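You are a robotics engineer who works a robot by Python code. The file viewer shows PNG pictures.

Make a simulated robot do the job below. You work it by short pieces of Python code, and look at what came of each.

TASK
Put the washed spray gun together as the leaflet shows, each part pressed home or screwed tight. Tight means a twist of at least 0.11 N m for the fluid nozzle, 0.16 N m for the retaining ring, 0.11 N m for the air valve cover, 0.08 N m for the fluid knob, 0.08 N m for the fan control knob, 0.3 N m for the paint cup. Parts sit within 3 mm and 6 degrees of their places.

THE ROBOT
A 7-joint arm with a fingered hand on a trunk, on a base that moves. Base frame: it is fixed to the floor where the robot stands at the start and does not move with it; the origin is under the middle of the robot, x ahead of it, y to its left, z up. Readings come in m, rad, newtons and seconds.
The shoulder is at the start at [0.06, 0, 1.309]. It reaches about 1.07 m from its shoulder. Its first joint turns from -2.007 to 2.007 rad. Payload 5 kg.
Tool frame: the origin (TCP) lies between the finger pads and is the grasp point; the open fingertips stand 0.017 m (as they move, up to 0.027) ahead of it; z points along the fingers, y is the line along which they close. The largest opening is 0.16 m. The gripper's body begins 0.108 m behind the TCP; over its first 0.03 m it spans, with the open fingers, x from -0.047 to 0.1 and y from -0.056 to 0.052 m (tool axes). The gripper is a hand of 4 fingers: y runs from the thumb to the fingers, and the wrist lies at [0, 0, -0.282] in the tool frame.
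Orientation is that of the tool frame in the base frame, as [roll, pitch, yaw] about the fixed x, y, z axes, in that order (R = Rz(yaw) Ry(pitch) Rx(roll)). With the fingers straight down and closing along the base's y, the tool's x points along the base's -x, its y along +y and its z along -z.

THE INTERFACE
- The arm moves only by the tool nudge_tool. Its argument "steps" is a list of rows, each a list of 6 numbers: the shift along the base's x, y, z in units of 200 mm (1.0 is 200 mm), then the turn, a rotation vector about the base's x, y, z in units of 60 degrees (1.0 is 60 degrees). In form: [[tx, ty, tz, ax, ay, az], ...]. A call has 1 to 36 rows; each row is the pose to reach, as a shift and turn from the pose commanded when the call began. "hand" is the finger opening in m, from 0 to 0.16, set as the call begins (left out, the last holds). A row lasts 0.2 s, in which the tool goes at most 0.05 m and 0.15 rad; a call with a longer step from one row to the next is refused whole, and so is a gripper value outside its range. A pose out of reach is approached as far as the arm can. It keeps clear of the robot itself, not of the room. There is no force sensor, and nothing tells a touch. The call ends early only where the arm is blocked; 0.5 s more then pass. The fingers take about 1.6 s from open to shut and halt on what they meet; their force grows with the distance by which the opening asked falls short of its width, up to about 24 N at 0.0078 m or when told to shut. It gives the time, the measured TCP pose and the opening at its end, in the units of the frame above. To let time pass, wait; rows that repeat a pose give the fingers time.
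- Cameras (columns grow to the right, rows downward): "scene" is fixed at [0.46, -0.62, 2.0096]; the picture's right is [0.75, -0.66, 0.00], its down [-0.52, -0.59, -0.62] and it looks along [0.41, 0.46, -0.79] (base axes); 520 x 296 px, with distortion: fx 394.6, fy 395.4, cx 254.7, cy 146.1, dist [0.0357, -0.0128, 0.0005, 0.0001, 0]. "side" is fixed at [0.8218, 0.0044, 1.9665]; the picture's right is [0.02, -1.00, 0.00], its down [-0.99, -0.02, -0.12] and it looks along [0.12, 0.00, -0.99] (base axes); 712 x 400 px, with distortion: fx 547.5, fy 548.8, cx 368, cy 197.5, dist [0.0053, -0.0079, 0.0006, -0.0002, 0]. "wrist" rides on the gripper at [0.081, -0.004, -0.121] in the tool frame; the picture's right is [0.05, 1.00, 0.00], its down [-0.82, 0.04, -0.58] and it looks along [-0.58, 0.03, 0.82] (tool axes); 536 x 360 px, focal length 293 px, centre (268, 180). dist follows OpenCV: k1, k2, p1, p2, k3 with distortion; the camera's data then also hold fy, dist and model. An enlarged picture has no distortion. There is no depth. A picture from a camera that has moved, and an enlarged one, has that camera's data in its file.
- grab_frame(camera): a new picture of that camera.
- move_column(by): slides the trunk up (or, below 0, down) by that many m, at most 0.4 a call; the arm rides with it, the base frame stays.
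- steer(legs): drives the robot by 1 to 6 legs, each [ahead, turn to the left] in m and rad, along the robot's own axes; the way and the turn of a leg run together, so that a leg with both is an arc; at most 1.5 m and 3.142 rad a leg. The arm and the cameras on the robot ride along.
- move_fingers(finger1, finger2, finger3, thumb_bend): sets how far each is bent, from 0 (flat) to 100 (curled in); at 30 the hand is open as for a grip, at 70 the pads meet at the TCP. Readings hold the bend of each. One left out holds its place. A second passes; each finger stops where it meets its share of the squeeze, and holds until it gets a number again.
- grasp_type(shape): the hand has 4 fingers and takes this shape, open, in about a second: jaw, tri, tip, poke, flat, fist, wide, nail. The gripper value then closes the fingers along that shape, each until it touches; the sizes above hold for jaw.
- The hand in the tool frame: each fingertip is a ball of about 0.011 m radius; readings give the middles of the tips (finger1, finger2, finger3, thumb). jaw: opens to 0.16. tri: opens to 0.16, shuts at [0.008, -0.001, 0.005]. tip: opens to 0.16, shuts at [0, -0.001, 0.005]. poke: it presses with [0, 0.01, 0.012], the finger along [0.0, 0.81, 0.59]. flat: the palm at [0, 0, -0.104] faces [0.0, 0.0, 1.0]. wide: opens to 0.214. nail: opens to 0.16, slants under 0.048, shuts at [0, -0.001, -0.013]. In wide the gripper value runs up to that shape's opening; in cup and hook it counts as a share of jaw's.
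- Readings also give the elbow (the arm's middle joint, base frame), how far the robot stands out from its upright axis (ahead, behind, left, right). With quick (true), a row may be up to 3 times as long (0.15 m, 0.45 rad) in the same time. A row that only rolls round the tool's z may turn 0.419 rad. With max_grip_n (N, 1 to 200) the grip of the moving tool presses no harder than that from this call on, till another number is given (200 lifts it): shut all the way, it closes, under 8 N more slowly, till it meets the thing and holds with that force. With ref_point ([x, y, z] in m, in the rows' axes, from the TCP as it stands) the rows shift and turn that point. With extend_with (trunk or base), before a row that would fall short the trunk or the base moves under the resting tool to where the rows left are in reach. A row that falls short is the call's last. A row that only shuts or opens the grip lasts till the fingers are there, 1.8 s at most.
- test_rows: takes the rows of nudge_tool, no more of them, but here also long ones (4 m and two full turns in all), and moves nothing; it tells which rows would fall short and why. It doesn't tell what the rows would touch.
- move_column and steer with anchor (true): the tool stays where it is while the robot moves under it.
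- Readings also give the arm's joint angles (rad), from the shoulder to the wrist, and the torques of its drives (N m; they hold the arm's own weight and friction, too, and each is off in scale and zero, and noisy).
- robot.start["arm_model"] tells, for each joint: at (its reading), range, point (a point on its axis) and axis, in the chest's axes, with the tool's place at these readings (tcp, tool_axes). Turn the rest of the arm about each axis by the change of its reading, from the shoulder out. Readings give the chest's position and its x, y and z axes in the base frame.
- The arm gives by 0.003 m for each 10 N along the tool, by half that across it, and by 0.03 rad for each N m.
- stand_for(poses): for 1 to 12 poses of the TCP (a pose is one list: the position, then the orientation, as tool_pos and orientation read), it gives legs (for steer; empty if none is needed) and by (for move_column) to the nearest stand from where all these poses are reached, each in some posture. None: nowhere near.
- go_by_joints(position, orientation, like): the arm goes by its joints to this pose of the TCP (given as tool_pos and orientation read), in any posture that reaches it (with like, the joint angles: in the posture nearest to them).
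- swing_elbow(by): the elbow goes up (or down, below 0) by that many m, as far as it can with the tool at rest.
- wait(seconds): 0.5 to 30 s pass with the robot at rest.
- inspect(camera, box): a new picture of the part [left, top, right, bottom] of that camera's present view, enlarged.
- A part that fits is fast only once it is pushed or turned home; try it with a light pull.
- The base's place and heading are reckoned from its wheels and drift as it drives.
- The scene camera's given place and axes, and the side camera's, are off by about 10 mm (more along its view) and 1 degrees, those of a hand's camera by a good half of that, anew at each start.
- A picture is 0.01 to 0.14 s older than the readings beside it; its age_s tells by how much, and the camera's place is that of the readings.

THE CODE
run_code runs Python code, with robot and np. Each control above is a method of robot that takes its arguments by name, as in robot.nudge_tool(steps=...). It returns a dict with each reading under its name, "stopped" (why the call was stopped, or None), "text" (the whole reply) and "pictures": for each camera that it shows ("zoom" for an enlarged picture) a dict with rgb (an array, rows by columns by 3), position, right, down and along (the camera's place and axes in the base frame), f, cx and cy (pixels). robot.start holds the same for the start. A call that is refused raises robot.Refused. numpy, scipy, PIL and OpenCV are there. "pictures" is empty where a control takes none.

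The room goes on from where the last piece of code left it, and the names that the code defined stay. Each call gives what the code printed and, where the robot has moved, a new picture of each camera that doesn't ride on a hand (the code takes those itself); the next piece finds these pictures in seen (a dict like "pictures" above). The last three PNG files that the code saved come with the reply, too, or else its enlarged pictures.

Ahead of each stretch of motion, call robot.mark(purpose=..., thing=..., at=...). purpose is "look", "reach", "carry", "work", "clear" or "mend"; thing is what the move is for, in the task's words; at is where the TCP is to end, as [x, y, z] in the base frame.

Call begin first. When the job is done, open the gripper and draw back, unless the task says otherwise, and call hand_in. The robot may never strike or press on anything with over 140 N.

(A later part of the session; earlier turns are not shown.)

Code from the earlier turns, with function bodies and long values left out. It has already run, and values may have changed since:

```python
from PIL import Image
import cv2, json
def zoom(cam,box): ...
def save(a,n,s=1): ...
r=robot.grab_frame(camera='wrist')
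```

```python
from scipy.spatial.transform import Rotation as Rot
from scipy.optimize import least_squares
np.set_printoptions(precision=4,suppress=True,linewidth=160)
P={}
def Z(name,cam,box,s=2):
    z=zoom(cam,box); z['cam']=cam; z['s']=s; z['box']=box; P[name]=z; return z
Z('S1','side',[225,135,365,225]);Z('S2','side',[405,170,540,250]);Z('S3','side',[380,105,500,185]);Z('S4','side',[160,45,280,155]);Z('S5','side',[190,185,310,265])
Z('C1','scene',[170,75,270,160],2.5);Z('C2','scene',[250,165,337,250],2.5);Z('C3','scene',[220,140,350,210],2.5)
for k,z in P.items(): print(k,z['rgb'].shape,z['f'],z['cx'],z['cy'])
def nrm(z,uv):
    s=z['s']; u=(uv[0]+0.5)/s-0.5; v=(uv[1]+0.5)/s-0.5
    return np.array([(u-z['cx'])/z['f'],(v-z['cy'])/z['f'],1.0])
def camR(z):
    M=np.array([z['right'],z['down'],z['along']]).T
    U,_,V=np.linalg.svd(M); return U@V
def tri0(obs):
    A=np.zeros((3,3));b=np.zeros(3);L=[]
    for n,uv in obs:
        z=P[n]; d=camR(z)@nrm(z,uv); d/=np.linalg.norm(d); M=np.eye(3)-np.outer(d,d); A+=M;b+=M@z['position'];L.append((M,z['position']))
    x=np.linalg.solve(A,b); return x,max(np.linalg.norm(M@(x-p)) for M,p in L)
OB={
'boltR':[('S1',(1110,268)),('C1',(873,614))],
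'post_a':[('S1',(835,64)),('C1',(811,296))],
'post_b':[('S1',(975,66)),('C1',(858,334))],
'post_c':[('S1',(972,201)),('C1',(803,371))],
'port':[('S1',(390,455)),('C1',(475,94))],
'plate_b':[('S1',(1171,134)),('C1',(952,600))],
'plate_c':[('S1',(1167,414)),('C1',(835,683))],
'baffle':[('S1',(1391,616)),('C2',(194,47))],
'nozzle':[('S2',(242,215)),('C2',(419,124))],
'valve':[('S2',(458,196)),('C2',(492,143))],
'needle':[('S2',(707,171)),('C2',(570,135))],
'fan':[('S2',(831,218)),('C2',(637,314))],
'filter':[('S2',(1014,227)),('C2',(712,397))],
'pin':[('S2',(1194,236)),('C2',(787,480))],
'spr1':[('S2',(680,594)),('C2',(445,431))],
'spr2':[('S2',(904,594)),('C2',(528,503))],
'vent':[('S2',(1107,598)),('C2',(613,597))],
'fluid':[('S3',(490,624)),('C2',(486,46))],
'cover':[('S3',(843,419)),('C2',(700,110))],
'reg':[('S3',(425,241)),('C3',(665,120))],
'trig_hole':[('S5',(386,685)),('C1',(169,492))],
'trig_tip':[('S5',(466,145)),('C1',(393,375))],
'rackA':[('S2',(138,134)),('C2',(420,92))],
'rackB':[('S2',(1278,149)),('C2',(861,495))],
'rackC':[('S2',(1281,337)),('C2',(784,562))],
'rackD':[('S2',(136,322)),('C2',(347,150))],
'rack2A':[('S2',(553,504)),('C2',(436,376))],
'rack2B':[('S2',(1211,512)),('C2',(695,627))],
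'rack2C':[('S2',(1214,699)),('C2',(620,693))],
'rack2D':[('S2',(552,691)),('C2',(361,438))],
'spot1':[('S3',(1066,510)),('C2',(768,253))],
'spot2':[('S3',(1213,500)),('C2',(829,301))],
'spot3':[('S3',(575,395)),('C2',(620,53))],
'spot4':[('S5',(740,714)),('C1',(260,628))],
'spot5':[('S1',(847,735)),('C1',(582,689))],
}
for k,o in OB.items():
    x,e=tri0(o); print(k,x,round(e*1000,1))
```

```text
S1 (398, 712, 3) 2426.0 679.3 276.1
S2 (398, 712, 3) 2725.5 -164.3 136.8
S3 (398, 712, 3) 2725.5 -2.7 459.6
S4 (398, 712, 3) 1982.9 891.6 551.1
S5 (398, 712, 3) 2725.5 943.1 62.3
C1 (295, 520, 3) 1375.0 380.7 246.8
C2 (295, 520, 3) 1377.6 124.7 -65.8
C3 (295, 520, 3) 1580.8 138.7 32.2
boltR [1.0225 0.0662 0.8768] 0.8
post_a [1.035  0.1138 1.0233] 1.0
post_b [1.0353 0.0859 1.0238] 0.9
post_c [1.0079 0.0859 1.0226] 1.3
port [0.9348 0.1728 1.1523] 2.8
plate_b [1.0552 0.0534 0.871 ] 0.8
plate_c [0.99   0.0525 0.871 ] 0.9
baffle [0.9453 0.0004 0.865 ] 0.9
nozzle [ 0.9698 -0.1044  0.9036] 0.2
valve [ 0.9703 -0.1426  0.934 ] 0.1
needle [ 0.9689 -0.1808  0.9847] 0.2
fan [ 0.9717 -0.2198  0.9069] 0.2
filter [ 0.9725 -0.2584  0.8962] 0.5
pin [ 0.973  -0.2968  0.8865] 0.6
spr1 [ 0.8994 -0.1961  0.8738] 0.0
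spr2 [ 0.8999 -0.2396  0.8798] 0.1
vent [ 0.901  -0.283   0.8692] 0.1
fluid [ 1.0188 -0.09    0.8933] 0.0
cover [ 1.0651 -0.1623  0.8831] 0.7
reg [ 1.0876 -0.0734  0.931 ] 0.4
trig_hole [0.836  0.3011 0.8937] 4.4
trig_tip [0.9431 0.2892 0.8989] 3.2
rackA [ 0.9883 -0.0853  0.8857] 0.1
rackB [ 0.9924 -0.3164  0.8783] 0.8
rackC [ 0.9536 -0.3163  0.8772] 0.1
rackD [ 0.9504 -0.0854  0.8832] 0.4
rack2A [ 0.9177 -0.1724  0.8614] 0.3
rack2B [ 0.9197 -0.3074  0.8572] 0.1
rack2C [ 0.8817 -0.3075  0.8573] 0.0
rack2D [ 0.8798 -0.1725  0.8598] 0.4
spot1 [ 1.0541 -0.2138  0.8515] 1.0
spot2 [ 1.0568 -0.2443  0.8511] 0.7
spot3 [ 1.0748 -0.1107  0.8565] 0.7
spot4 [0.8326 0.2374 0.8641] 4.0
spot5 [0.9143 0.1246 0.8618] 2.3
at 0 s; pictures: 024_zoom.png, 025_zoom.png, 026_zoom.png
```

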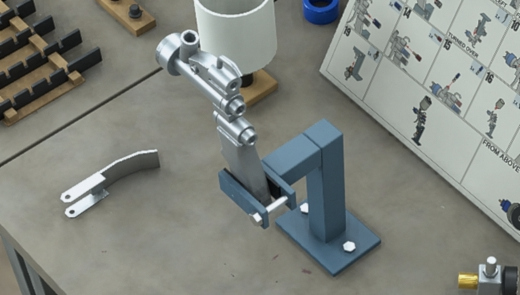

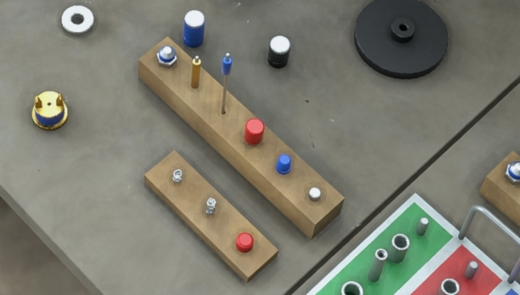

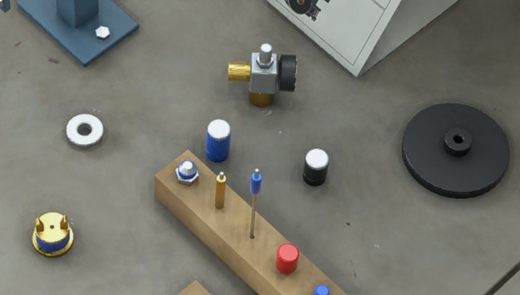

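```python
import time, os
print(os.cpu_count())
AM=robot.start['arm_model']
q0=np.array(AM['at']);JR=np.array(AM['range']);JP=np.array(AM['point']);JA=np.array(AM['axis']);JA/=np.linalg.norm(JA,axis=1)[:,None]
T0=np.array(AM['tcp']);R0=Rot.from_matrix(np.array(AM['tool_axes']).T).as_matrix()
def rod(a,t):
    K=np.array([[0,-a[2],a[1]],[a[2],0,-a[0]],[-a[1],a[0],0]]);return np.eye(3)+np.sin(t)*K+(1-np.cos(t))*K@K
def fk(q,full=False):
    R=np.eye(3);t=np.zeros(3);pts=[];axs=[]
    for i in range(7):
        pts.append(R@JP[i]+t);axs.append(R@JA[i])
        Ri=rod(JA[i],q[i]-q0[i]); t=t+R@(JP[i]-Ri@JP[i]); R=R@Ri
    if full: return R@T0+t,R@R0,np.array(pts),np.array(axs)
    return R@T0+t,R@R0
p,R,pts,axs=fk(np.zeros(7),True);print(p,R,pts,axs,sep='\n')
Z('S6','side',[160,60,560,300],1)
z=P['S6']
def onplane(n,uv,zp):
    z=P[n]; d=camR(z)@nrm(z,uv); return z['position']+d*(zp-z['position'][2])/d[2]
save(z,'a.png',1)
save(Z('C4','scene',[100,130,330,296],2),'b.png',2)
save(Z('S7','side',[372,225,432,270],2),'c.png',2)
print('ring',onplane('S4',(577,122),0.89),'cup',onplane('S4',(524,493),1.0),'leaflet',onplane('S4',(843,373),0.865))
for ps in [[[0.935,0.28,1.115,1.571,0,0]],[[1.23,0.33,0.88,3.14,0,3.14]],[[0.935,0.28,1.115,1.571,0,0],[0.97,-0.3,0.89,3.14,0,3.14],[1.23,0.33,0.88,3.14,0,3.14],[1.17,-0.23,0.88,3.14,0,3.14],[0.935,-0.05,1.1,-1.571,0,0]]]:
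    print(robot.stand_for(poses=ps)['text'])
```

```text
2
[0.06   0.0002 1.0618]
[[-0.     -1.     -0.0001]
 [ 1.     -0.      0.0001]
 [-0.0001 -0.0001  1.    ]]
[[ 0.06    0.0001 -0.0999]
 [ 0.06    0.0001  0.0001]
 [ 0.06    0.0001  0.1161]
 [ 0.0995  0.0001  0.3869]
 [ 0.0599  0.0001  0.5128]
 [ 0.0599  0.0001  0.7801]
 [ 0.0599  0.0001  0.8501]]
[[ 0.     -0.0001 -1.    ]
 [ 0.0001  1.     -0.    ]
 [-0.     -0.      1.    ]
 [ 0.0001  1.     -0.0001]
 [-0.0001  0.0001  1.    ]
 [-0.      0.866   0.5001]
 [-0.0001  0.0001  1.    ]]
ring [1.2287 0.3545 0.89  ] cup [1.0902 0.3261 1.    ] leaflet [1.1651 0.2819 0.865 ]
legs: [[0.0, 0.321], [0.4743, 0.0], [0.0, -0.321]]
by: 0.0
legs: [[0.0, 0.124], [0.6047, 0.0], [0.0, -0.124]]
by: -0.1
legs: [[0.0, 0.124], [0.6047, 0.0], [0.0, -0.124]]
by: 0.0
at 0 s; pictures: scene, side, a.png, b.png, c.png
```

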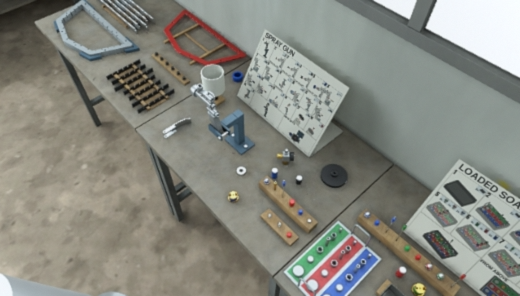

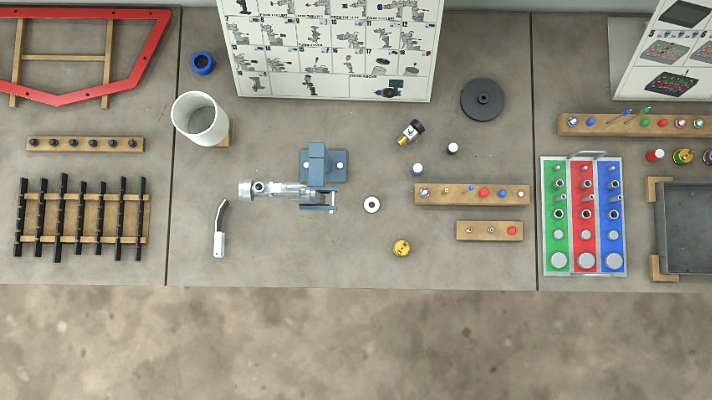

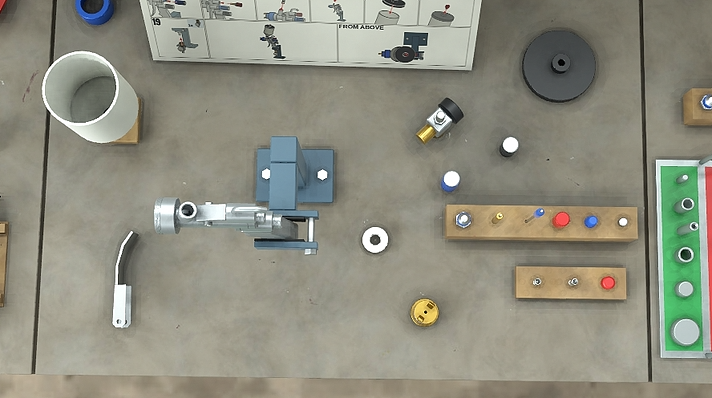

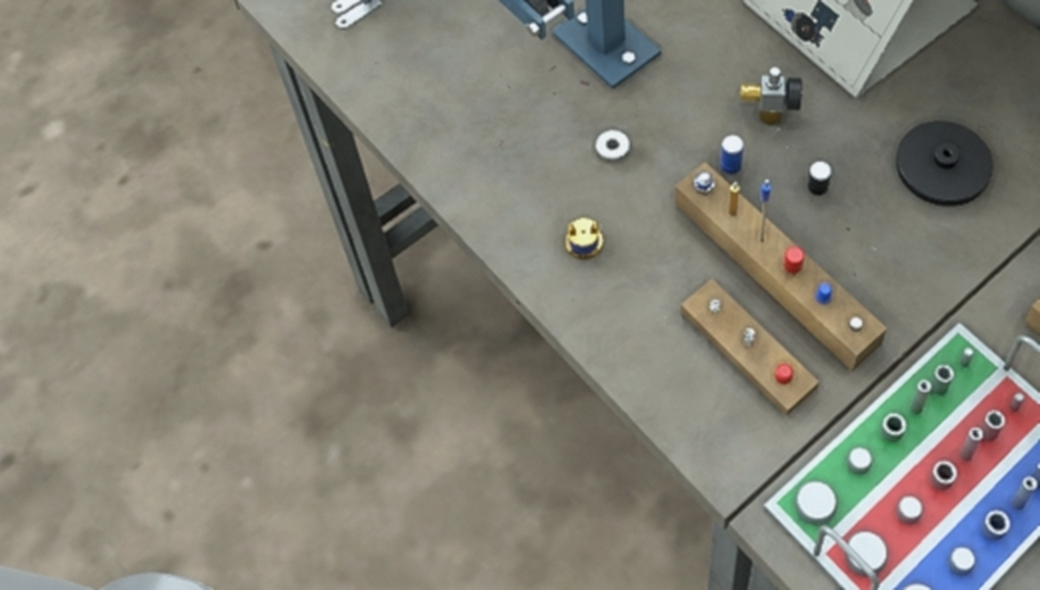

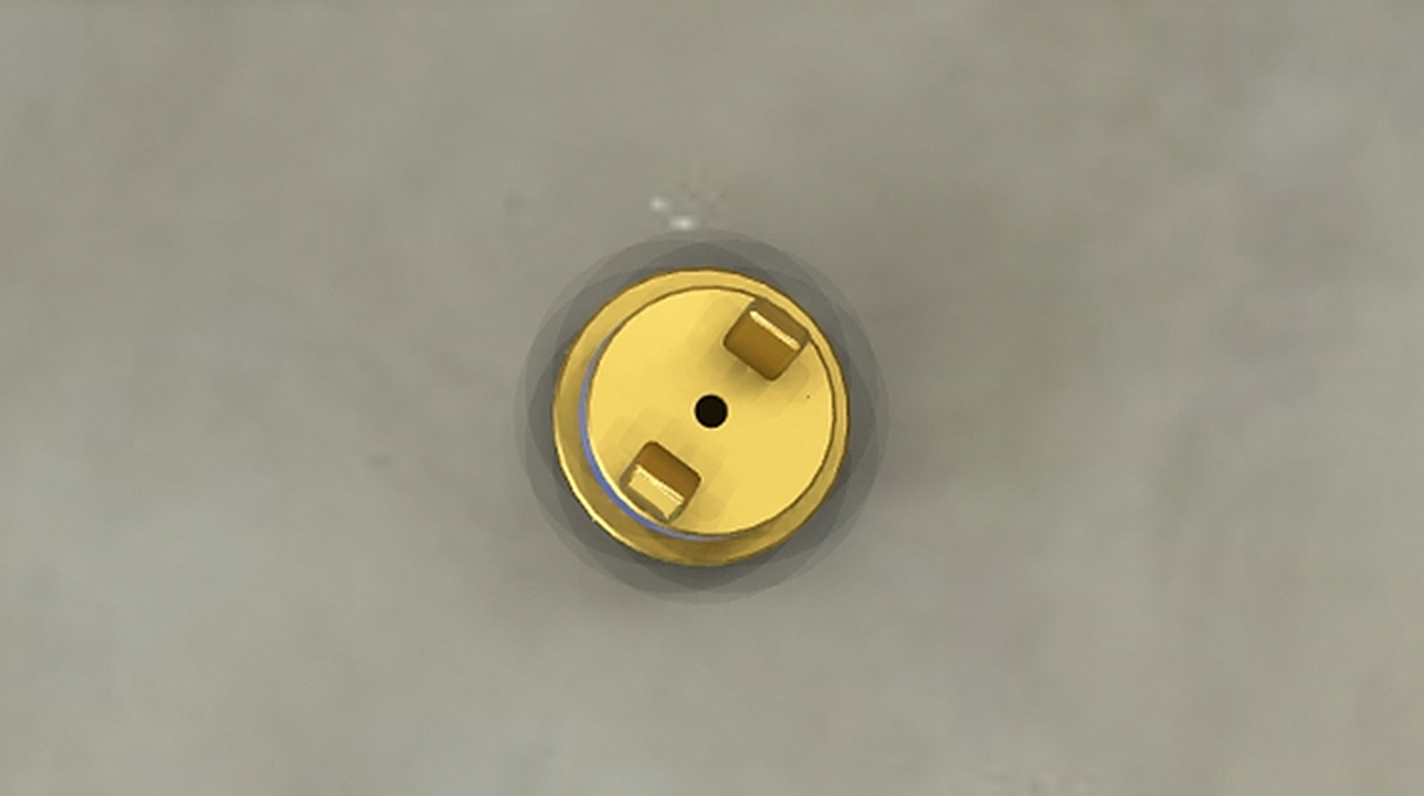

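```python
def unit(v): v=np.array(v,float); return v/np.linalg.norm(v)
def frame(z,x):
    z=unit(z); x=np.array(x,float); x=unit(x-z*(x@z)); return np.array([x,np.cross(z,x),z]).T
def rv(R): return Rot.from_matrix(R).as_rotvec()
def RV(v): return Rot.from_rotvec(v).as_matrix()
def rpy(R): return Rot.from_matrix(R).as_euler('xyz')
def RPY(o): return Rot.from_euler('xyz',o).as_matrix()
def ik(p,R,qi,it=60,qref=None,w=0.3):
    q=np.array(qi,float)
    for k in range(it):
        pp,RR,pts,axs=fk(q,True)
        e=np.r_[p-pp,rv(R@RR.T)]
        J=np.vstack([np.cross(axs,pp-pts).T,axs.T])
        Ji=J.T@np.linalg.inv(J@J.T+1e-4*np.eye(6))
        dq=Ji@e
        if qref is not None and k<it-10: dq+=w*(np.eye(7)-np.linalg.pinv(J)@J)@(qref-q)
        elif np.abs(e).max()<1e-4: break
        m=np.abs(dq).max()
        if m>0.4: dq*=0.4/m
        q=np.clip(q+dq,JR[:,0],JR[:,1])
    pp,RR=fk(q); return q,np.linalg.norm(p-pp)+0.2*np.linalg.norm(rv(R@RR.T))
L1=np.hypot(0.3868,0.0395);L2=np.hypot(0.3932,0.0395)
def bends(W,zt,S):
    d=W-S;D=np.linalg.norm(d)
    if D>L1+L2-0.003: return D,None,None
    u=d/D;a=(L1**2-L2**2+D*D)/(2*D);h=np.sqrt(L1**2-a*a)
    up=unit(np.array([0,0,1.])-u*u[2]);lf=np.cross(up,u)
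    out=[]
    for ph in np.radians(np.arange(-90,91,5)):
        E=S+a*u+h*(np.cos(ph)*up+np.sin(ph)*lf); out.append(np.degrees(np.arccos(unit(W-E)@zt)))
    return D,out[18],min(out)
KP={'A0':([0.935,0.29,1.118],[0,-1,0]),'A1':([0.935,0.21,1.118],[0,-1,0]),'B0':([0.935,-0.06,1.118],[0,1,0]),'B1':([0.935,0.06,1.085],[0,1,0]),
'trig':([0.93,0.15,1.02],[1,0,0]),'pin':([0.89,0.15,1.135],[1,0,0]),'ring':([1.23,0.355,0.88],[0,0,-1]),'lid':([1.17,-0.23,0.88],[0,0,-1]),'pinp':([0.97,-0.3,0.89],[0,0,-1]),'cup':([0.935,0.14,1.33],[0,0.2,-1])}
for bx,by in [(0.40,0.1),(0.45,0.1),(0.45,0.15),(0.48,0.12)]:
  for sz in (1.31,):
    print(bx,by,sz)
    for k,(p,z) in KP.items():
        z=unit(z);print('  ',k,np.round(np.array(bends(np.array(p)-0.282*z,z,np.array([bx+0.06,by,sz])),float),2))
print(robot.test_rows(steps=[[0,0,0.5,0,0,0]]))
```

```text
0.4 0.1 1.31
   A0 [  0.7  120.99 105.58]
   A1 [  0.65 113.28  93.12]
   B0 [  0.68 117.94 100.72]
   B1 [  0.62 106.69  83.7 ]
   trig [  0.35 117.71  61.59]
   pin [  0.23 117.68  59.53]
   ring [0.82  nan  nan]
   lid [0.8 nan nan]
   pinp [ 0.66 45.97 45.97]
   cup [ 0.56 78.62 77.7 ]
0.45 0.1 1.31
   A0 [  0.66 119.36 103.47]
   A1 [  0.61 111.67  91.42]
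   B0 [  0.64 116.33  98.85]
   B1 [  0.58 104.86  81.82]
   trig [  0.33 125.05  60.64]
   pin [  0.21 125.64  55.03]
   ring [ 0.78 72.02 72.02]
   lid [ 0.75 62.53 62.53]
   pinp [ 0.63 40.46 40.46]
   cup [ 0.52 77.47 76.45]
0.45 0.15 1.31
   A0 [  0.63 114.41  95.84]
   A1 [  0.58 107.44  84.21]
   B0 [  0.68 121.5  106.66]
   B1 [  0.61 108.93  88.97]
   trig [  0.32 129.34  79.45]
   pin [  0.2  134.18  81.99]
   ring [ 0.76 65.67 65.67]
   lid [ 0.78 70.79 70.79]
   pinp [ 0.66 45.28 45.28]
   cup [ 0.52 78.84 77.84]
0.48 0.12 1.31
   A0 [  0.63 116.34  99.67]
   A1 [  0.58 108.89  87.96]
   B0 [  0.64 117.36 101.18]
   B1 [  0.57 105.23  83.92]
   trig [  0.31 132.42  67.21]
   pin [  0.19 135.4   60.91]
   ring [ 0.74 60.25 60.25]
   lid [ 0.74 58.36 58.36]
   pinp [ 0.62 39.31 39.31]
   cup [ 0.5  77.79 76.7 ]
{'stopped': None, 'text': 'every row is in reach\nfingertips at the last pose, as now bent (base frame): [[0.359, -0.248, 1.103], [0.389, -0.248, 1.103], [0.419, -0.248, 1.103], [0.389, -0.43, 1.106]]', 'every row is in reach': '', 'fingertips at the last pose, as now bent (base frame)': [[0.359, -0.248, 1.103], [0.389, -0.248, 1.103], [0.419, -0.248, 1.103], [0.389, -0.43, 1.106]], 'pictures': {}}
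at 0 s; pictures: scene, side
```

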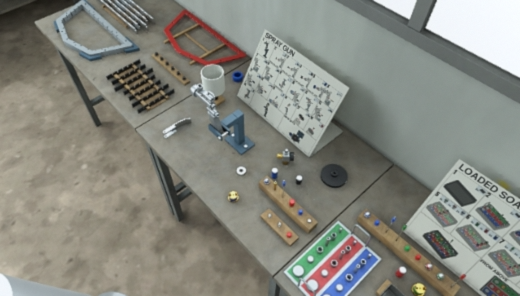

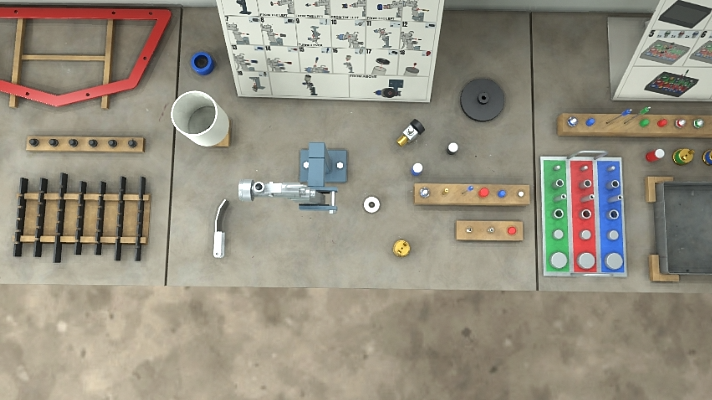

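```python
LOG=[]
def st(r,show=True):
    global last
    last=r
    if 'tool_pos' in r: LOG.append({k:v for k,v in r.items() if k not in('pictures','text')})
    if show: print('t',r['clock'],'stop',r['stopped'],'pos',r['tool_pos'],'ori',r['orientation'],'open',r['opening'],'\n  q',r['joint angles'],'\n  tq',r['joint torques'],'\n  tips',r['fingertips'],'bend',r['bend'],'\n  base',r['robot x, y, heading'],'chest',r['chest position'],'elbow',r['elbow'])
    return r
robot.mark(purpose='reach',thing='spray gun parts on the bench',at=[0.70,-0.19,1.01])
r=st(robot.steer(legs=[[0.10,0.24],[0.15,0]])); print(r['text'])
```

```text
t 2.7 stop None pos [0.6989, -0.1909, 1.0099] ori [3.14, 0.0, -2.903] open 0.1601 
  q [0.977, 0.579, 0.208, 2.053, -0.382, 0.616, -2.337] 
  tq [0.59, -23.11, -0.41, -6.54, 0.03, -0.12, -0.14] 
  tips [[0.0298, 0.0902, 0.0059], [-0.0004, 0.0903, 0.0059], [-0.03, 0.0897, 0.006], [-0.0005, -0.0921, 0.0042]] bend [30.0, 30.0, 30.0, 30.0] 
  base [0.2399, 0.044, 0.233] chest [0.2428, 0.0462, 1.3093] elbow [0.4861, -0.0992, 1.6118]
clock: 2.7
tool_pos: [0.6989, -0.1909, 1.0099]
orientation: [3.14, 0.0, -2.903]
opening: 0.1601
shape: jaw
bend: [30.0, 30.0, 30.0, 30.0]
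fingertips: [[0.0298, 0.0902, 0.0059], [-0.0004, 0.0903, 0.0059], [-0.03, 0.0897, 0.006], [-0.0005, -0.0921, 0.0042]]
joint angles: [0.977, 0.579, 0.208, 2.053, -0.382, 0.616, -2.337]
joint torques: [0.59, -23.11, -0.41, -6.54, 0.03, -0.12, -0.14]
elbow: [0.4861, -0.0992, 1.6118]
trunk travel left (down, up): [-0.918, 0.072]
robot x, y, heading: [0.2399, 0.044, 0.233]
stands out: [0.455, 0.302, 0.345, 0.446]
chest position: [0.2428, 0.0462, 1.3093]
chest axes: [[0.9719, 0.2354, 0.0003], [-0.2354, 0.9719, 0.0], [-0.0003, -0.0001, 1.0]]
at 3 s; pictures: scene, side
```

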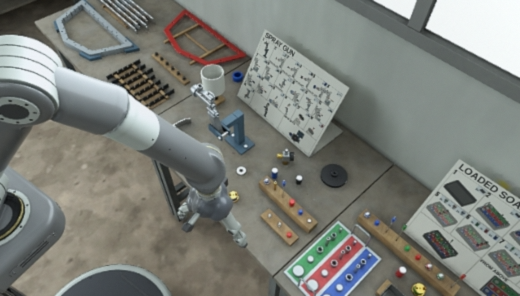

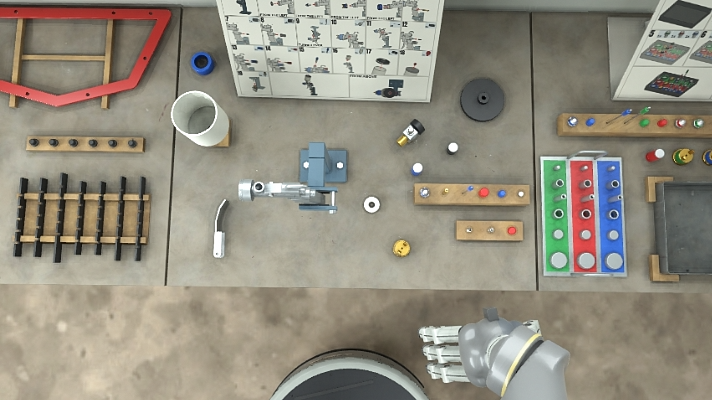

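```python
STANCE=0
def W(name,box=None,s=2):
    r=robot.grab_frame(camera='wrist') if box is None else robot.inspect(camera='wrist',box=[int(b) for b in box])
    z=r['pictures']['wrist' if box is None else 'zoom']; z['cam']='wrist'; z['s']=s; z['box']=box; z['stance']=STANCE
    z['tp']=np.array(last['tool_pos']); z['tR']=RPY(last['orientation']); z['q']=np.array(last['joint angles']); P[name]=z; return z
w=W('W0')
robot.mark(purpose='reach',thing='spray gun parts on the bench',at=[0.92,-0.14,1.01])
r=st(robot.steer(legs=[[0.23,0]])); STANCE=1
w=W('W1'); save(w,'a.png',2)
print({a:b for a,b in w.items() if a!='rgb'})
r=robot.grab_frame(camera='wrist');print(r.keys())
```

```text
t 4.9 stop None pos [0.9212, -0.1429, 1.0105] ori [3.141, -0.001, -2.913] open 0.1601 
  q [0.977, 0.579, 0.208, 2.053, -0.382, 0.616, -2.337] 
  tq [0.71, -23.0, -0.41, -6.66, 0.07, -0.13, -0.16] 
  tips [[0.0298, 0.0902, 0.0059], [-0.0004, 0.0903, 0.0059], [-0.03, 0.0897, 0.006], [-0.0005, -0.0921, 0.0042]] bend [30.0, 30.0, 30.0, 30.0] 
  base [0.4663, 0.1, 0.223] chest [0.4665, 0.0963, 1.3093] elbow [0.711, -0.0478, 1.6093]
{'position': array([ 0.8427, -0.1657,  1.1304]), 'right': array([-0.275 ,  0.9615,  0.0004]), 'down': array([0.785 , 0.2242, 0.5775]), 'along': array([ 0.5551,  0.1592, -0.8164]), 'f': 292.8, 'cx': 268.0, 'cy': 180.0, 'age_s': 0.057, 'cam': 'wrist', 's': 2, 'box': None, 'stance': 1, 'tp': array([ 0.9212, -0.1429,  1.0105]), 'tR': array([[-0.974 , -0.2266, -0.0011],
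       [-0.2266,  0.974 ,  0.0004],
       [ 0.001 ,  0.0006, -1.    ]]), 'q': array([ 0.977,  0.579,  0.208,  2.053, -0.382,  0.616, -2.337])}
dict_keys(['stopped', 'text', 'taken', 'pictures'])
at 5 s; pictures: scene, side, a.png
```

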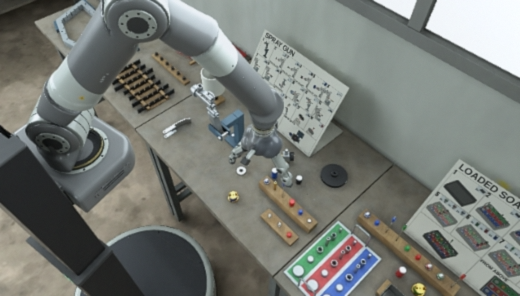

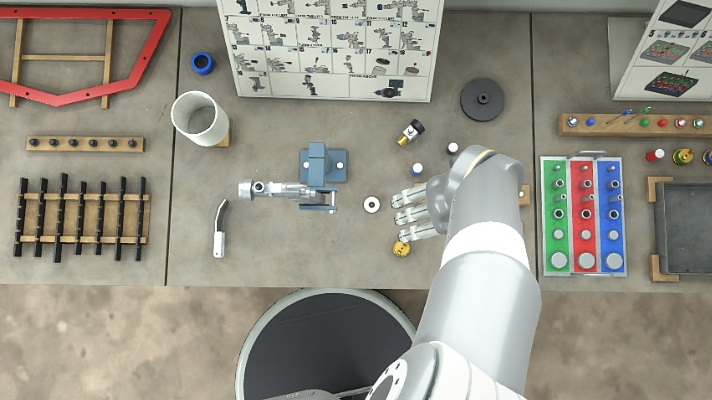

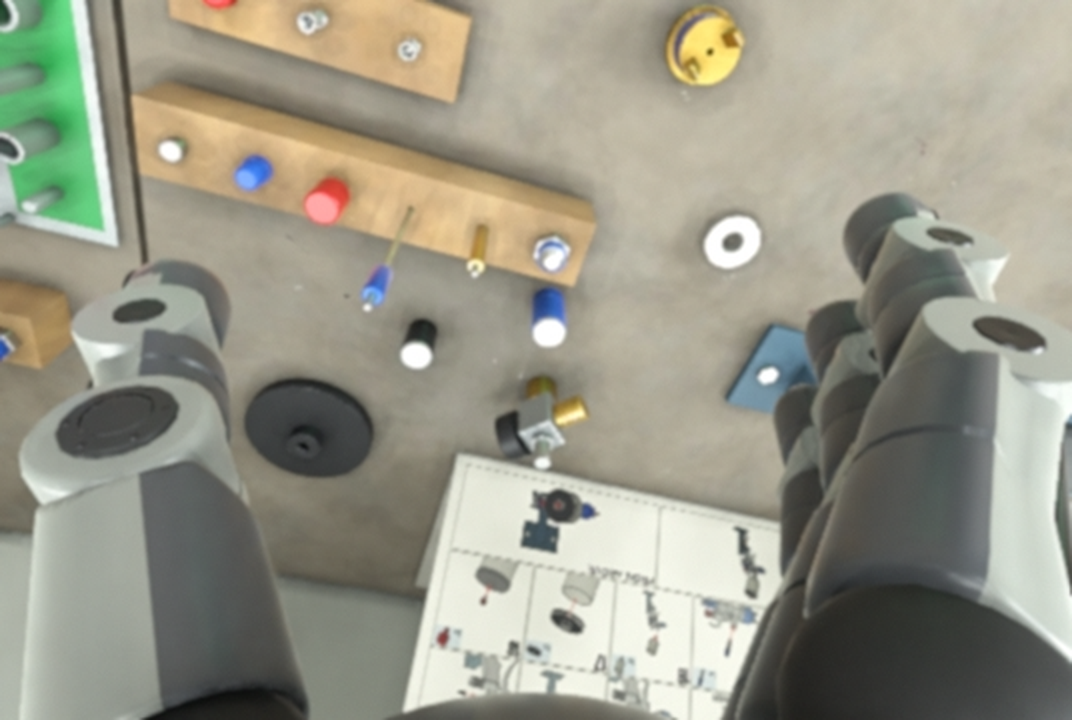

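```python
SZ={'wrist':(536,360),'side':(712,400),'scene':(520,296)}
def mosaic(name,cam,box,k):
    Wd,Ht=SZ[cam]; tw,th=Wd/k,Ht/k
    l,t,r_,b=box
    nx=max(1,int(np.ceil((r_-l-2)/(tw-3)))); ny=max(1,int(np.ceil((b-t-2)/(th-3))))
    xs=np.linspace(l,r_-tw,nx) if nx>1 else [max(0,min(Wd-tw,(l+r_-tw)/2))]; ys=np.linspace(t,b-th,ny) if ny>1 else [max(0,min(Ht-th,(t+b-th)/2))]
    base=robot.start['pictures'][cam]; F=base['f']*k; CX=(base['cx']-l)*k; CY=(base['cy']-t)*k
    w,h=int((r_-l)*k),int((b-t)*k); acc=np.zeros((h,w,3),np.float32); wt=np.zeros((h,w),np.float32)
    for y in ys:
        for x in xs:
            z=zoom(cam,[round(x),round(y),min(Wd,round(x+tw)),min(Ht,round(y+th))]); s=F/z['f']
            M=np.array([[s,0,(0.5-z['cx'])*s+CX-0.5],[0,s,(0.5-z['cy'])*s+CY-0.5]])
            im=cv2.warpAffine(z['rgb'].astype(np.float32),M,(w,h),flags=cv2.INTER_CUBIC,borderMode=cv2.BORDER_REPLICATE)
            m=np.ones(z['rgb'].shape[:2],np.float32); m[0]=m[-1]=0;m[:,0]=m[:,-1]=0; m=cv2.distanceTransform(m.astype(np.uint8),cv2.DIST_L2,3)
            m=cv2.warpAffine(np.minimum(m,12),M,(w,h)); acc+=im*m[...,None]; wt+=m
    o={a:z[a] for a in('position','right','down','along')}
    o.update(rgb=np.clip(acc/np.maximum(wt,1e-6)[...,None],0,255).astype(np.uint8),f=F,cx=CX,cy=CY,cam=cam,s=1,box=box,stance=STANCE,tp=np.array(last['tool_pos']),tR=RPY(last['orientation']),q=np.array(last['joint angles']))
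    P[name]=o; return o
def nrm(z,uv):
    s=z['s']; return np.array([(uv[0]/s-z['cx'])/z['f'],(uv[1]/s-z['cy'])/z['f'],1.0])
t0=time.time()
w=mosaic('M1','wrist',[0,0,536,360],3); print(time.time()-t0,w['position'],w['right'],w['along'])
save(w,'a.png')
for n in ['W0','W1']:
    z=P[n]; print(z['tR'].T@(z['position']-z['tp']), (z['tR'].T@camR(z)).T.ravel())
z=robot.start['pictures']['wrist'];R_=RPY(robot.start['orientation']);print(R_.T@(z['position']-robot.start['tool_pos']),(R_.T@camR(z)).T.ravel())
z=W('tmp',[335,95,395,145]);save(z,'b.png',2)
```

```text
14.781226396560669 [ 0.8427 -0.1657  1.1304] [-0.275   0.9615  0.0004] [ 0.5551  0.1592 -0.8164]
[ 0.0796 -0.0039 -0.121 ] [ 0.0515  0.9987  0.0013 -0.8154  0.0428 -0.5773 -0.5766  0.0287  0.8165]
[ 0.0817 -0.0043 -0.1198] [ 0.05    0.9988  0.0002 -0.8148  0.0409 -0.5783 -0.5776  0.0287  0.8158]
[ 0.0806 -0.0037 -0.12  ] [ 0.0502  0.9987 -0.0003 -0.8155  0.0408 -0.5773 -0.5765  0.0293  0.8166]
at 5 s; pictures: a.png, b.png
```

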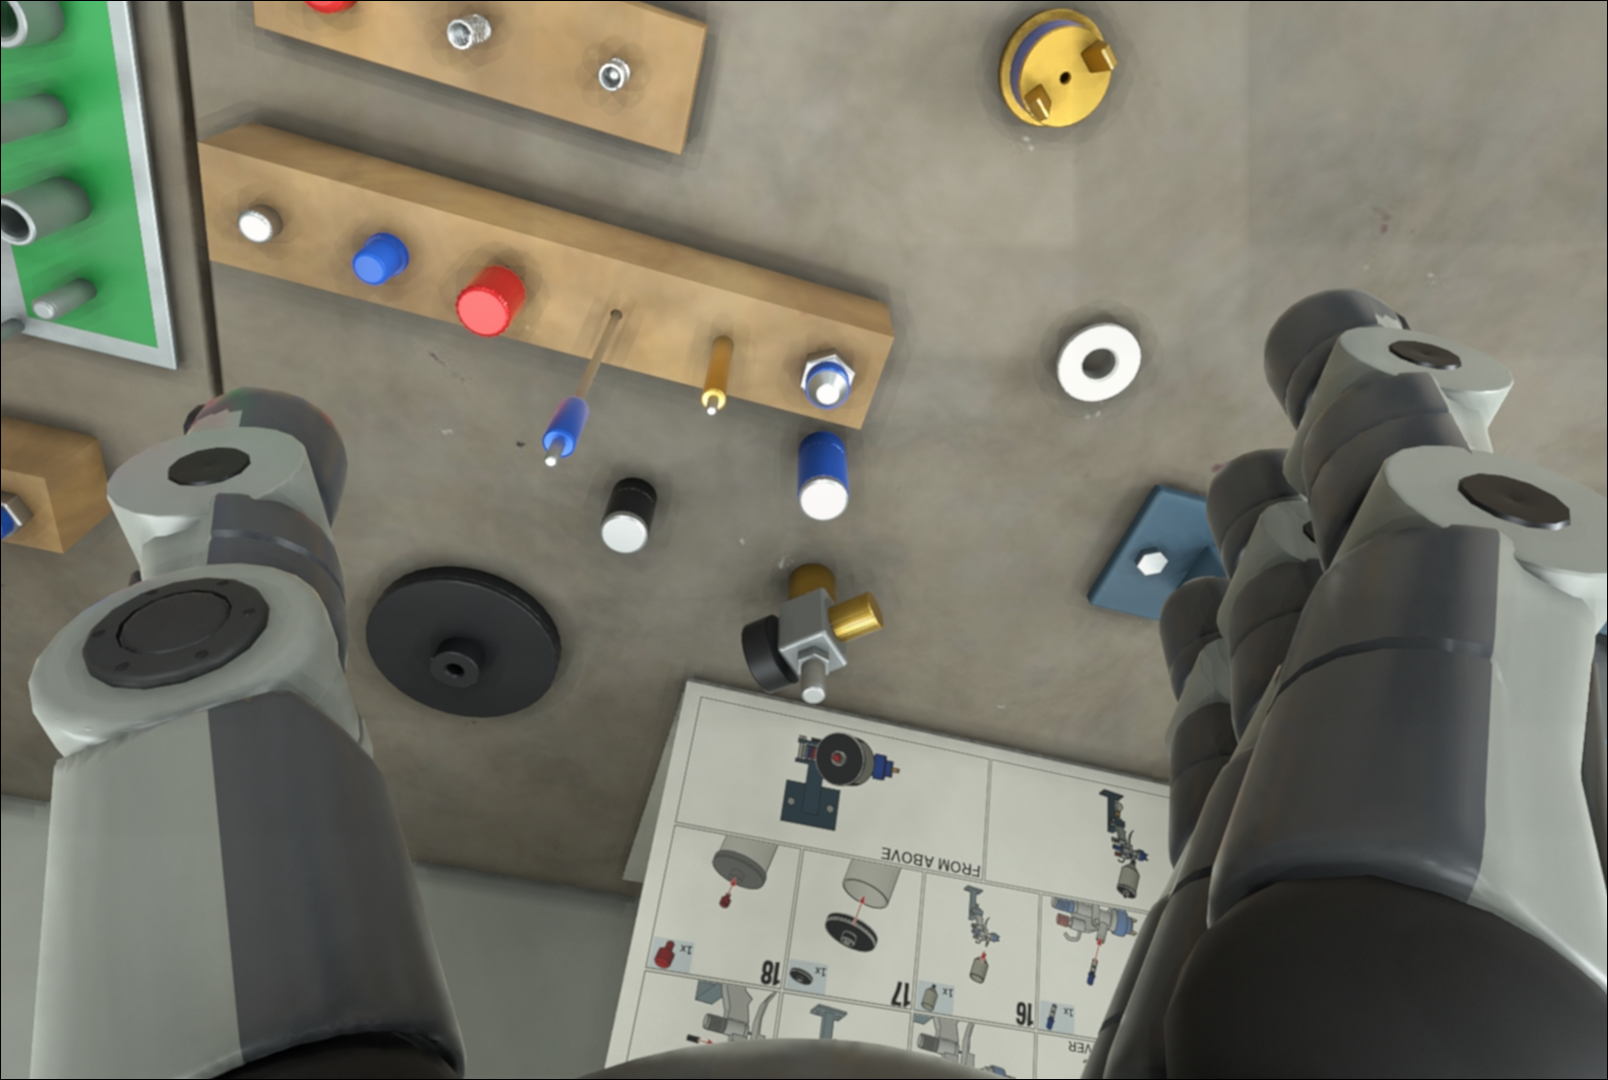

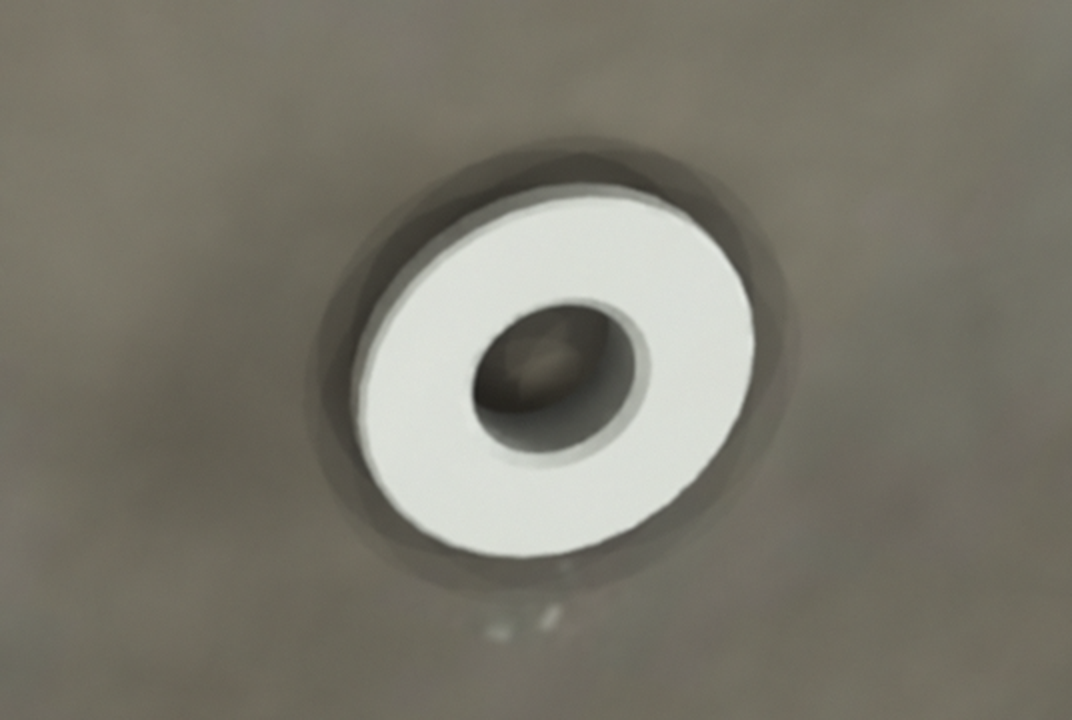

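```python
def add(view,d):
    for k,uv in d.items():
        OB.setdefault(k,[]); OB[k]=[o for o in OB[k] if o[0]!=view]+[(view,uv)]
add('M1',dict(baffle=(1099,362),nozzle=(828,391),valve=(712,409),needle=(551,460),fan=(486,309),filter=(374,266),pin=(257,226),spr1=(614,75),spr2=(460,33),fluid=(824,498),cover=(625,532),reg=(813,693),boltR=(1152,562),rackA=(862,428),rackD=(893,337),rackC=(198,143),rack2A=(682,153),rack2D=(706,24),spot1=(520,444),spot2=(447,431),spot3=(742,541),plate_b=(1088,599),plate_c=(1157,486),aircap=(1065,77),lid=(455,669)))
add('S7',dict(aircap=(711,411)));add('C2',dict(aircap=(123,260),lid=(1008,68)))
CAM0={c:(robot.start['pictures'][c]['position'].copy(),camR(robot.start['pictures'][c])) for c in('side','scene')}
HE0=(np.array([0.0807,-0.004,-0.1204]),Rot.from_matrix(np.array([[0.0505,0.9987,0.0004],[-0.8152,0.0415,-0.5776],[-0.5769,0.0289,0.8163]]).T).as_matrix())
CAM=dict(CAM0); HE=HE0; VP={}; X={}; ZT=0.855
def meas_tool(z):
    # tool pose from the reading and from the picture's camera data, averaged
    Rc=camR(z)@HE0[1].T; pc=z['position']-Rc@HE0[0]
    R=RV(0.5*rv(Rc@z['tR'].T))@z['tR']; return 0.5*(pc+z['tp']),R
def vkey(z): return tuple(np.round(z['position'],4))
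def campose(z):
    if isinstance(z,str): z=P[z]
    if z['cam']!='wrist': return CAM[z['cam']]
    if vkey(z) in VP: return VP[vkey(z)]
    p,R=meas_tool(z); p,R=s2w(p,R,z.get('stance',STANCE)); return p+R@HE[0],R@HE[1]
ST={1:np.zeros(3)}
def s2w(p,R,s):
    a=ST[s]; Q=RV([0,0,a[2]]); c=np.array([0.95,0.1,0]); return Q@(p-c)+c+np.array([a[0],a[1],0]),Q@R
def proj(z,x):
    if isinstance(z,str): z=P[z]
    p,R=campose(z); c=(np.asarray(x)-p)@R
    return np.stack([(c[...,0]/c[...,2]*z['f']+z['cx'])*z['s'],(c[...,1]/c[...,2]*z['f']+z['cy'])*z['s']],-1)
def ray(n,uv):
    z=P[n] if isinstance(n,str) else n; p,R=campose(z); return p,unit(R@nrm(z,uv))
def tri(obs):
    A=np.zeros((3,3));b=np.zeros(3);L=[]
    for n,uv in obs:
        p,d=ray(n,uv); M=(np.eye(3)-np.outer(d,d)); w=(P[n]['f']/1500)**2*(16 if P[n]['cam']=='wrist' else 1); A+=w*M;b+=w*M@p;L.append((M,p))
    x=np.linalg.solve(A,b); return x,np.array([round(1000*np.linalg.norm(M@(x-p)),2) for M,p in L])
def onpl(n,uv,val,ax=2):
    p,d=ray(n,uv); return p+d*(val-p[ax])/d[ax]
LEVEL=[['rackA','rackB','rackC','rackD'],['rack2A','rack2B','rack2C','rack2D'],['plate_b','plate_c'],['post_a','post_b','post_c']]
def ontable(k): return k.startswith('spot') or k.startswith('t_')
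from scipy.sparse import lil_matrix
def BA(verbose=True):
    global CAM,HE,VP,X,ZT
    keys=[k for k,o in OB.items() if len(o)>=2]
    wv={}
    for k in keys:
        for n,uv in OB[k]:
            if P[n]['cam']=='wrist': wv.setdefault(vkey(P[n]),P[n])
    wk=list(wv); sts=sorted({wv[k]['stance'] for k in wk}-{1})
    cams=[CAM['side'],CAM['scene']]+[campose(wv[k]) for k in wk]; nc=len(cams)
    X0=np.array([X[k] if k in X else tri(OB[k])[0] for k in keys])
    ci=[];pi=[];nn=[];sg=[];nm=[]
    for i,k in enumerate(keys):
        for n,uv in OB[k]:
            z=P[n]; ci.append({'side':0,'scene':1}.get(z['cam']) if z['cam']!='wrist' else 2+wk.index(vkey(z))); pi.append(i); nn.append(nrm(z,uv)[:2]); sg.append((1.0 if z['s']==1 else 0.8)/z['f']); nm.append((k,n))
    ci=np.array(ci);pi=np.array(pi);nn=np.array(nn);sg=np.array(sg)
    tb=np.array([i for i,k in enumerate(keys) if ontable(k)]); lv=[[keys.index(k) for k in g if k in keys] for g in LEVEL]
    MT=[meas_tool(wv[k]) for k in wk]; o1=nc*6+7; o2=o1+3*len(sts)
    def unpack(v):
        C=[(cams[i][0]+v[6*i:6*i+3],RV(v[6*i+3:6*i+6])@cams[i][1]) for i in range(nc)]
        h=v[nc*6:nc*6+6]; return C,(HE0[0]+h[:3],RV(h[3:])@HE0[1]),v[nc*6+6],X0+v[o2:].reshape(-1,3)
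    def res(v):
        C,H,zt,XX=unpack(v)
        for j,s in enumerate(sts): ST[s]=v[o1+3*j:o1+3*j+3].copy()
        Cp=np.array([c[0] for c in C]);CR=np.array([c[1] for c in C])
        c=np.einsum('ni,nij->nj',XX[pi]-Cp[ci],CR[ci]); e=(c[:,:2]/c[:,2:]-nn)/sg[:,None]
        e=e/np.sqrt(np.sqrt(1+(e**2).sum(1,keepdims=True)/4))
        out=[e.ravel(),(XX[tb,2]-zt)/0.0001]
        for g in lv: out.append((XX[g,2]-XX[g,2].mean())/0.0003)
        for i,n in enumerate(('side','scene')): out+=[(C[i][0]-CAM0[n][0])/0.015,rv(C[i][1]@CAM0[n][1].T)/0.02]
        out+=[v[nc*6:nc*6+3]/0.004,v[nc*6+3:nc*6+6]/0.008,v[o1:o2]/0.03]
        for j,k in enumerate(wk):
            p,R=s2w(*MT[j],wv[k]['stance']); Rt=C[2+j][1]@H[1].T; pt=C[2+j][0]-Rt@H[0]
            out+=[(pt-p)/0.0004,rv(Rt@R.T)/0.001]
        return np.concatenate(out)
    v=np.zeros(o2+3*len(keys)); v[nc*6+6]=ZT; v[nc*6:nc*6+3]=HE[0]-HE0[0]; v[nc*6+3:nc*6+6]=rv(HE[1]@HE0[1].T)
    for j,s in enumerate(sts): v[o1+3*j:o1+3*j+3]=ST[s]
    no=2*len(ci)+len(tb)
    for it in range(8):
        r0=res(v); J=np.zeros((len(r0),len(v)))
        for a in range(o2):
            d=v.copy();d[a]+=1e-6;J[:,a]=(res(d)-r0)/1e-6
        own=np.r_[np.repeat(pi,2),tb]
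        for ax in range(3):
            d=v.copy();d[o2+ax::3]+=1e-6;col=(res(d)-r0)/1e-6; J[np.arange(no),o2+3*own+ax]=col[:no]
        row=no
        for g in lv:
            for a,i in enumerate(g):
                for b,j in enumerate(g): J[row+a,o2+3*j+2]=((a==b)-1/len(g))/0.0003
            row+=len(g)
        Hs=J.T@J; dv=np.linalg.solve(Hs+1e-3*np.eye(len(v)),-J.T@r0); v+=dv
        if np.abs(dv).max()<2e-6: break
    r0=res(v); C,HE,ZT,XX=unpack(v); CAM={'side':C[0],'scene':C[1]}
    for j,k in enumerate(wk): VP[k]=C[2+j]
    X={k:XX[i] for i,k in enumerate(keys)}
    e=np.linalg.norm(r0[:2*len(ci)].reshape(-1,2),axis=1)
    if verbose:
        sd=np.sqrt(np.diag(np.linalg.inv(Hs+1e-3*np.eye(len(v)))))
        print('n',len(ci),'rms',np.sqrt((e**2).mean()).round(2),'ZT',round(ZT,4),'+-',sd[nc*6+6].round(4),'HE',v[nc*6:nc*6+6],'+-',sd[nc*6:nc*6+6],'ST',ST)
        print('worst',[(nm[i],e[i].round(1)) for i in np.argsort(-e)[:6]])
        print('view res (mm, mrad)'); rr=r0[-6*len(wk):].reshape(-1,6)*np.array([.4,.4,.4,1,1,1]); print(rr[-12:].round(2))
        for n in CAM: print(n,CAM[n][0]-CAM0[n][0],np.degrees(rv(CAM[n][1]@CAM0[n][1].T)))
    return nm,e
BA()
for k in X: print(k,X[k])
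```

```text
n 98 rms 4.21 ZT 0.8064 +- 0.0076 HE [ 0.0001  0.0002  0.0002  0.0001 -0.0041 -0.0035] +- [0.0039 0.0038 0.004  0.0062 0.0071 0.0068] ST {1: array([0., 0., 0.])}
worst [(('rackA', 'M1'), np.float64(7.3)), (('rackD', 'M1'), np.float64(7.1)), (('plate_c', 'C1'), np.float64(6.7)), (('spot3', 'M1'), np.float64(6.6)), (('lid', 'C2'), np.float64(6.5)), (('baffle', 'C2'), np.float64(6.4))]
view res (mm, mrad)
[[-0.    0.   -0.    0.01 -0.06  0.05]]
side [ 0.0004 -0.0032  0.0062] [ 0.2216 -0.0286 -0.4947]
scene [ 0.0012  0.0015 -0.004 ] [-0.5599  0.6342 -0.7535]
boltR [1.0417 0.0701 0.791 ]
post_a [1.0491 0.1178 0.9806]
post_b [1.049  0.0886 0.9806]
post_c [1.0203 0.0885 0.9806]
port [0.9459 0.1796 1.1149]
plate_b [1.0772 0.0561 0.7832]
plate_c [1.0065 0.0557 0.7832]
baffle [ 0.9567 -0.0006  0.786 ]
nozzle [ 0.978  -0.1142  0.8401]
valve [ 0.9761 -0.1543  0.8805]
needle [ 0.9729 -0.193   0.937 ]
fan [ 0.9734 -0.2326  0.8587]
filter [ 0.9734 -0.2712  0.85  ]
pin [ 0.9732 -0.3105  0.8423]
spr1 [ 0.8972 -0.2068  0.84  ]
spr2 [ 0.8979 -0.2495  0.8461]
vent [ 0.9021 -0.2923  0.8362]
fluid [ 1.0323 -0.0985  0.8236]
cover [ 1.0769 -0.1761  0.8187]
reg [ 1.1067 -0.0805  0.8615]
trig_hole [0.8443 0.3155 0.8444]
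trig_tip [0.9566 0.304  0.845 ]
rackA [ 0.9924 -0.0941  0.8442]
rackB [ 0.9959 -0.3277  0.8442]
rackC [ 0.953  -0.3267  0.8442]
rackD [ 0.9533 -0.095   0.8442]
rack2A [ 0.9168 -0.1836  0.8244]
rack2B [ 0.9212 -0.3175  0.8244]
rack2C [ 0.882  -0.3173  0.8244]
rack2D [ 0.8782 -0.184   0.8244]
spot1 [ 1.0567 -0.2271  0.8064]
spot2 [ 1.0588 -0.2579  0.8064]
spot3 [ 1.0834 -0.1211  0.8064]
spot4 [0.84   0.2502 0.8064]
spot5 [0.9237 0.1307 0.8064]
aircap [ 0.8625 -0.066   0.8057]
lid [ 1.1771 -0.2449  0.8196]
at 5 s; pictures: none, as the robot has not moved
```

```python
def show(n,fn='a.png',pts=(),lines=(),crop=None,k=1,picks=False,grid=None):
    z=P[n] if isinstance(n,str) else n; s=z['s']; H,Wd=z['rgb'].shape[:2]
    l,t,r_,b=crop if crop else (0,0,Wd*s,H*s)
    M=np.array([[s*k,0,(0.5*s-l)*k-0.5],[0,s*k,(0.5*s-t)*k-0.5]],float)
    im=cv2.warpAffine(z['rgb'],M,(int((r_-l)*k),int((b-t)*k)),flags=cv2.INTER_CUBIC)
    tr=lambda uv:np.round(((np.asarray(uv,float)-[l,t])*k-0.5)*16).astype(np.int32)
    def cross(uv,c):
        q=tr(uv)
        for d in([1,0],[0,1]): d=np.array(d)*16*7; cv2.line(im,tuple(int(a) for a in q-d),tuple(int(a) for a in q+d),c,1,cv2.LINE_AA,4)
    if picks:
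        for kk,o in OB.items():
            for nn_,uv in o:
                if nn_==n: cross(uv,(0,255,0))
    for p in pts: cross(proj(z,p) if len(p)==3 else p,(255,0,255))
    cols=[(0,255,0),(255,0,255),(0,255,255),(255,128,0)]
    for i,L in enumerate(lines):
        L=np.asarray(L); q=tr(proj(z,L) if L.shape[1]==3 else L)
        if len(q)>12:
            for a in q[::2]: cv2.circle(im,(int(a[0]),int(a[1])),16,cols[i%4],-1,cv2.LINE_AA,4)
        else: cv2.polylines(im,[q],False,cols[i%4],1,cv2.LINE_AA,4)
    if grid:
        for u in range(int(np.ceil(l/grid))*grid,int(r_),grid): x=int((u-l)*k); cv2.line(im,(x,0),(x,8),(255,255,0),1); cv2.putText(im,str(u),(x+2,20),0,0.4,(255,255,0),1)
        for u in range(int(np.ceil(t/grid))*grid,int(b),grid): y=int((u-t)*k); cv2.line(im,(0,y),(8,y),(255,255,0),1); cv2.putText(im,str(u),(10,y+4),0,0.4,(255,255,0),1)
    if fn: Image.fromarray(im).save(fn)
    return im
show('M1','a.png',picks=True,pts=list(X.values()));show('C2','b.png',picks=True,pts=list(X.values()));show('S2','c.png',picks=True,pts=list(X.values()))
for k,z in P.items(): print(k,z['box'],z['f'],z['cx'],z['cy'],z['along'])
```

```text
S1 [225, 135, 365, 225] 2426.0 679.3 276.1 [ 0.125   0.0028 -0.9922]
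S2 [405, 170, 540, 250] 2725.5 -164.3 136.8 [ 0.125   0.0028 -0.9922]
S3 [380, 105, 500, 185] 2725.5 -2.7 459.6 [ 0.125   0.0028 -0.9922]
S4 [160, 45, 280, 155] 1982.9 891.6 551.1 [ 0.125   0.0028 -0.9922]
S5 [190, 185, 310, 265] 2725.5 943.1 62.3 [ 0.125   0.0028 -0.9922]
C1 [170, 75, 270, 160] 1375.0 380.7 246.8 [ 0.4073  0.4613 -0.7882]
C2 [250, 165, 337, 250] 1377.6 124.7 -65.8 [ 0.4073  0.4613 -0.7882]
C3 [220, 140, 350, 210] 1580.8 138.7 32.2 [ 0.4073  0.4613 -0.7882]
S6 [160, 60, 560, 300] 909.5 369.1 227.9 [ 0.125   0.0028 -0.9922]
C4 [100, 130, 330, 296] 707.1 330.4 28.7 [ 0.4073  0.4613 -0.7882]
S7 [372, 225, 432, 270] 4852.1 54.5 -243.0 [ 0.125   0.0028 -0.9922]
W0 None 292.8 268.0 180.0 [ 0.5531  0.1654 -0.8165]
W1 None 292.8 268.0 180.0 [ 0.5551  0.1592 -0.8164]
M1 [0, 0, 536, 360] 878.4000000000001 804.0 540.0 [ 0.5551  0.1592 -0.8164]
tmp [335, 95, 395, 145] 2108.2 -430.4 612.0 [ 0.5551  0.1592 -0.8164]
at 5 s; pictures: a.png, b.png, c.png
```

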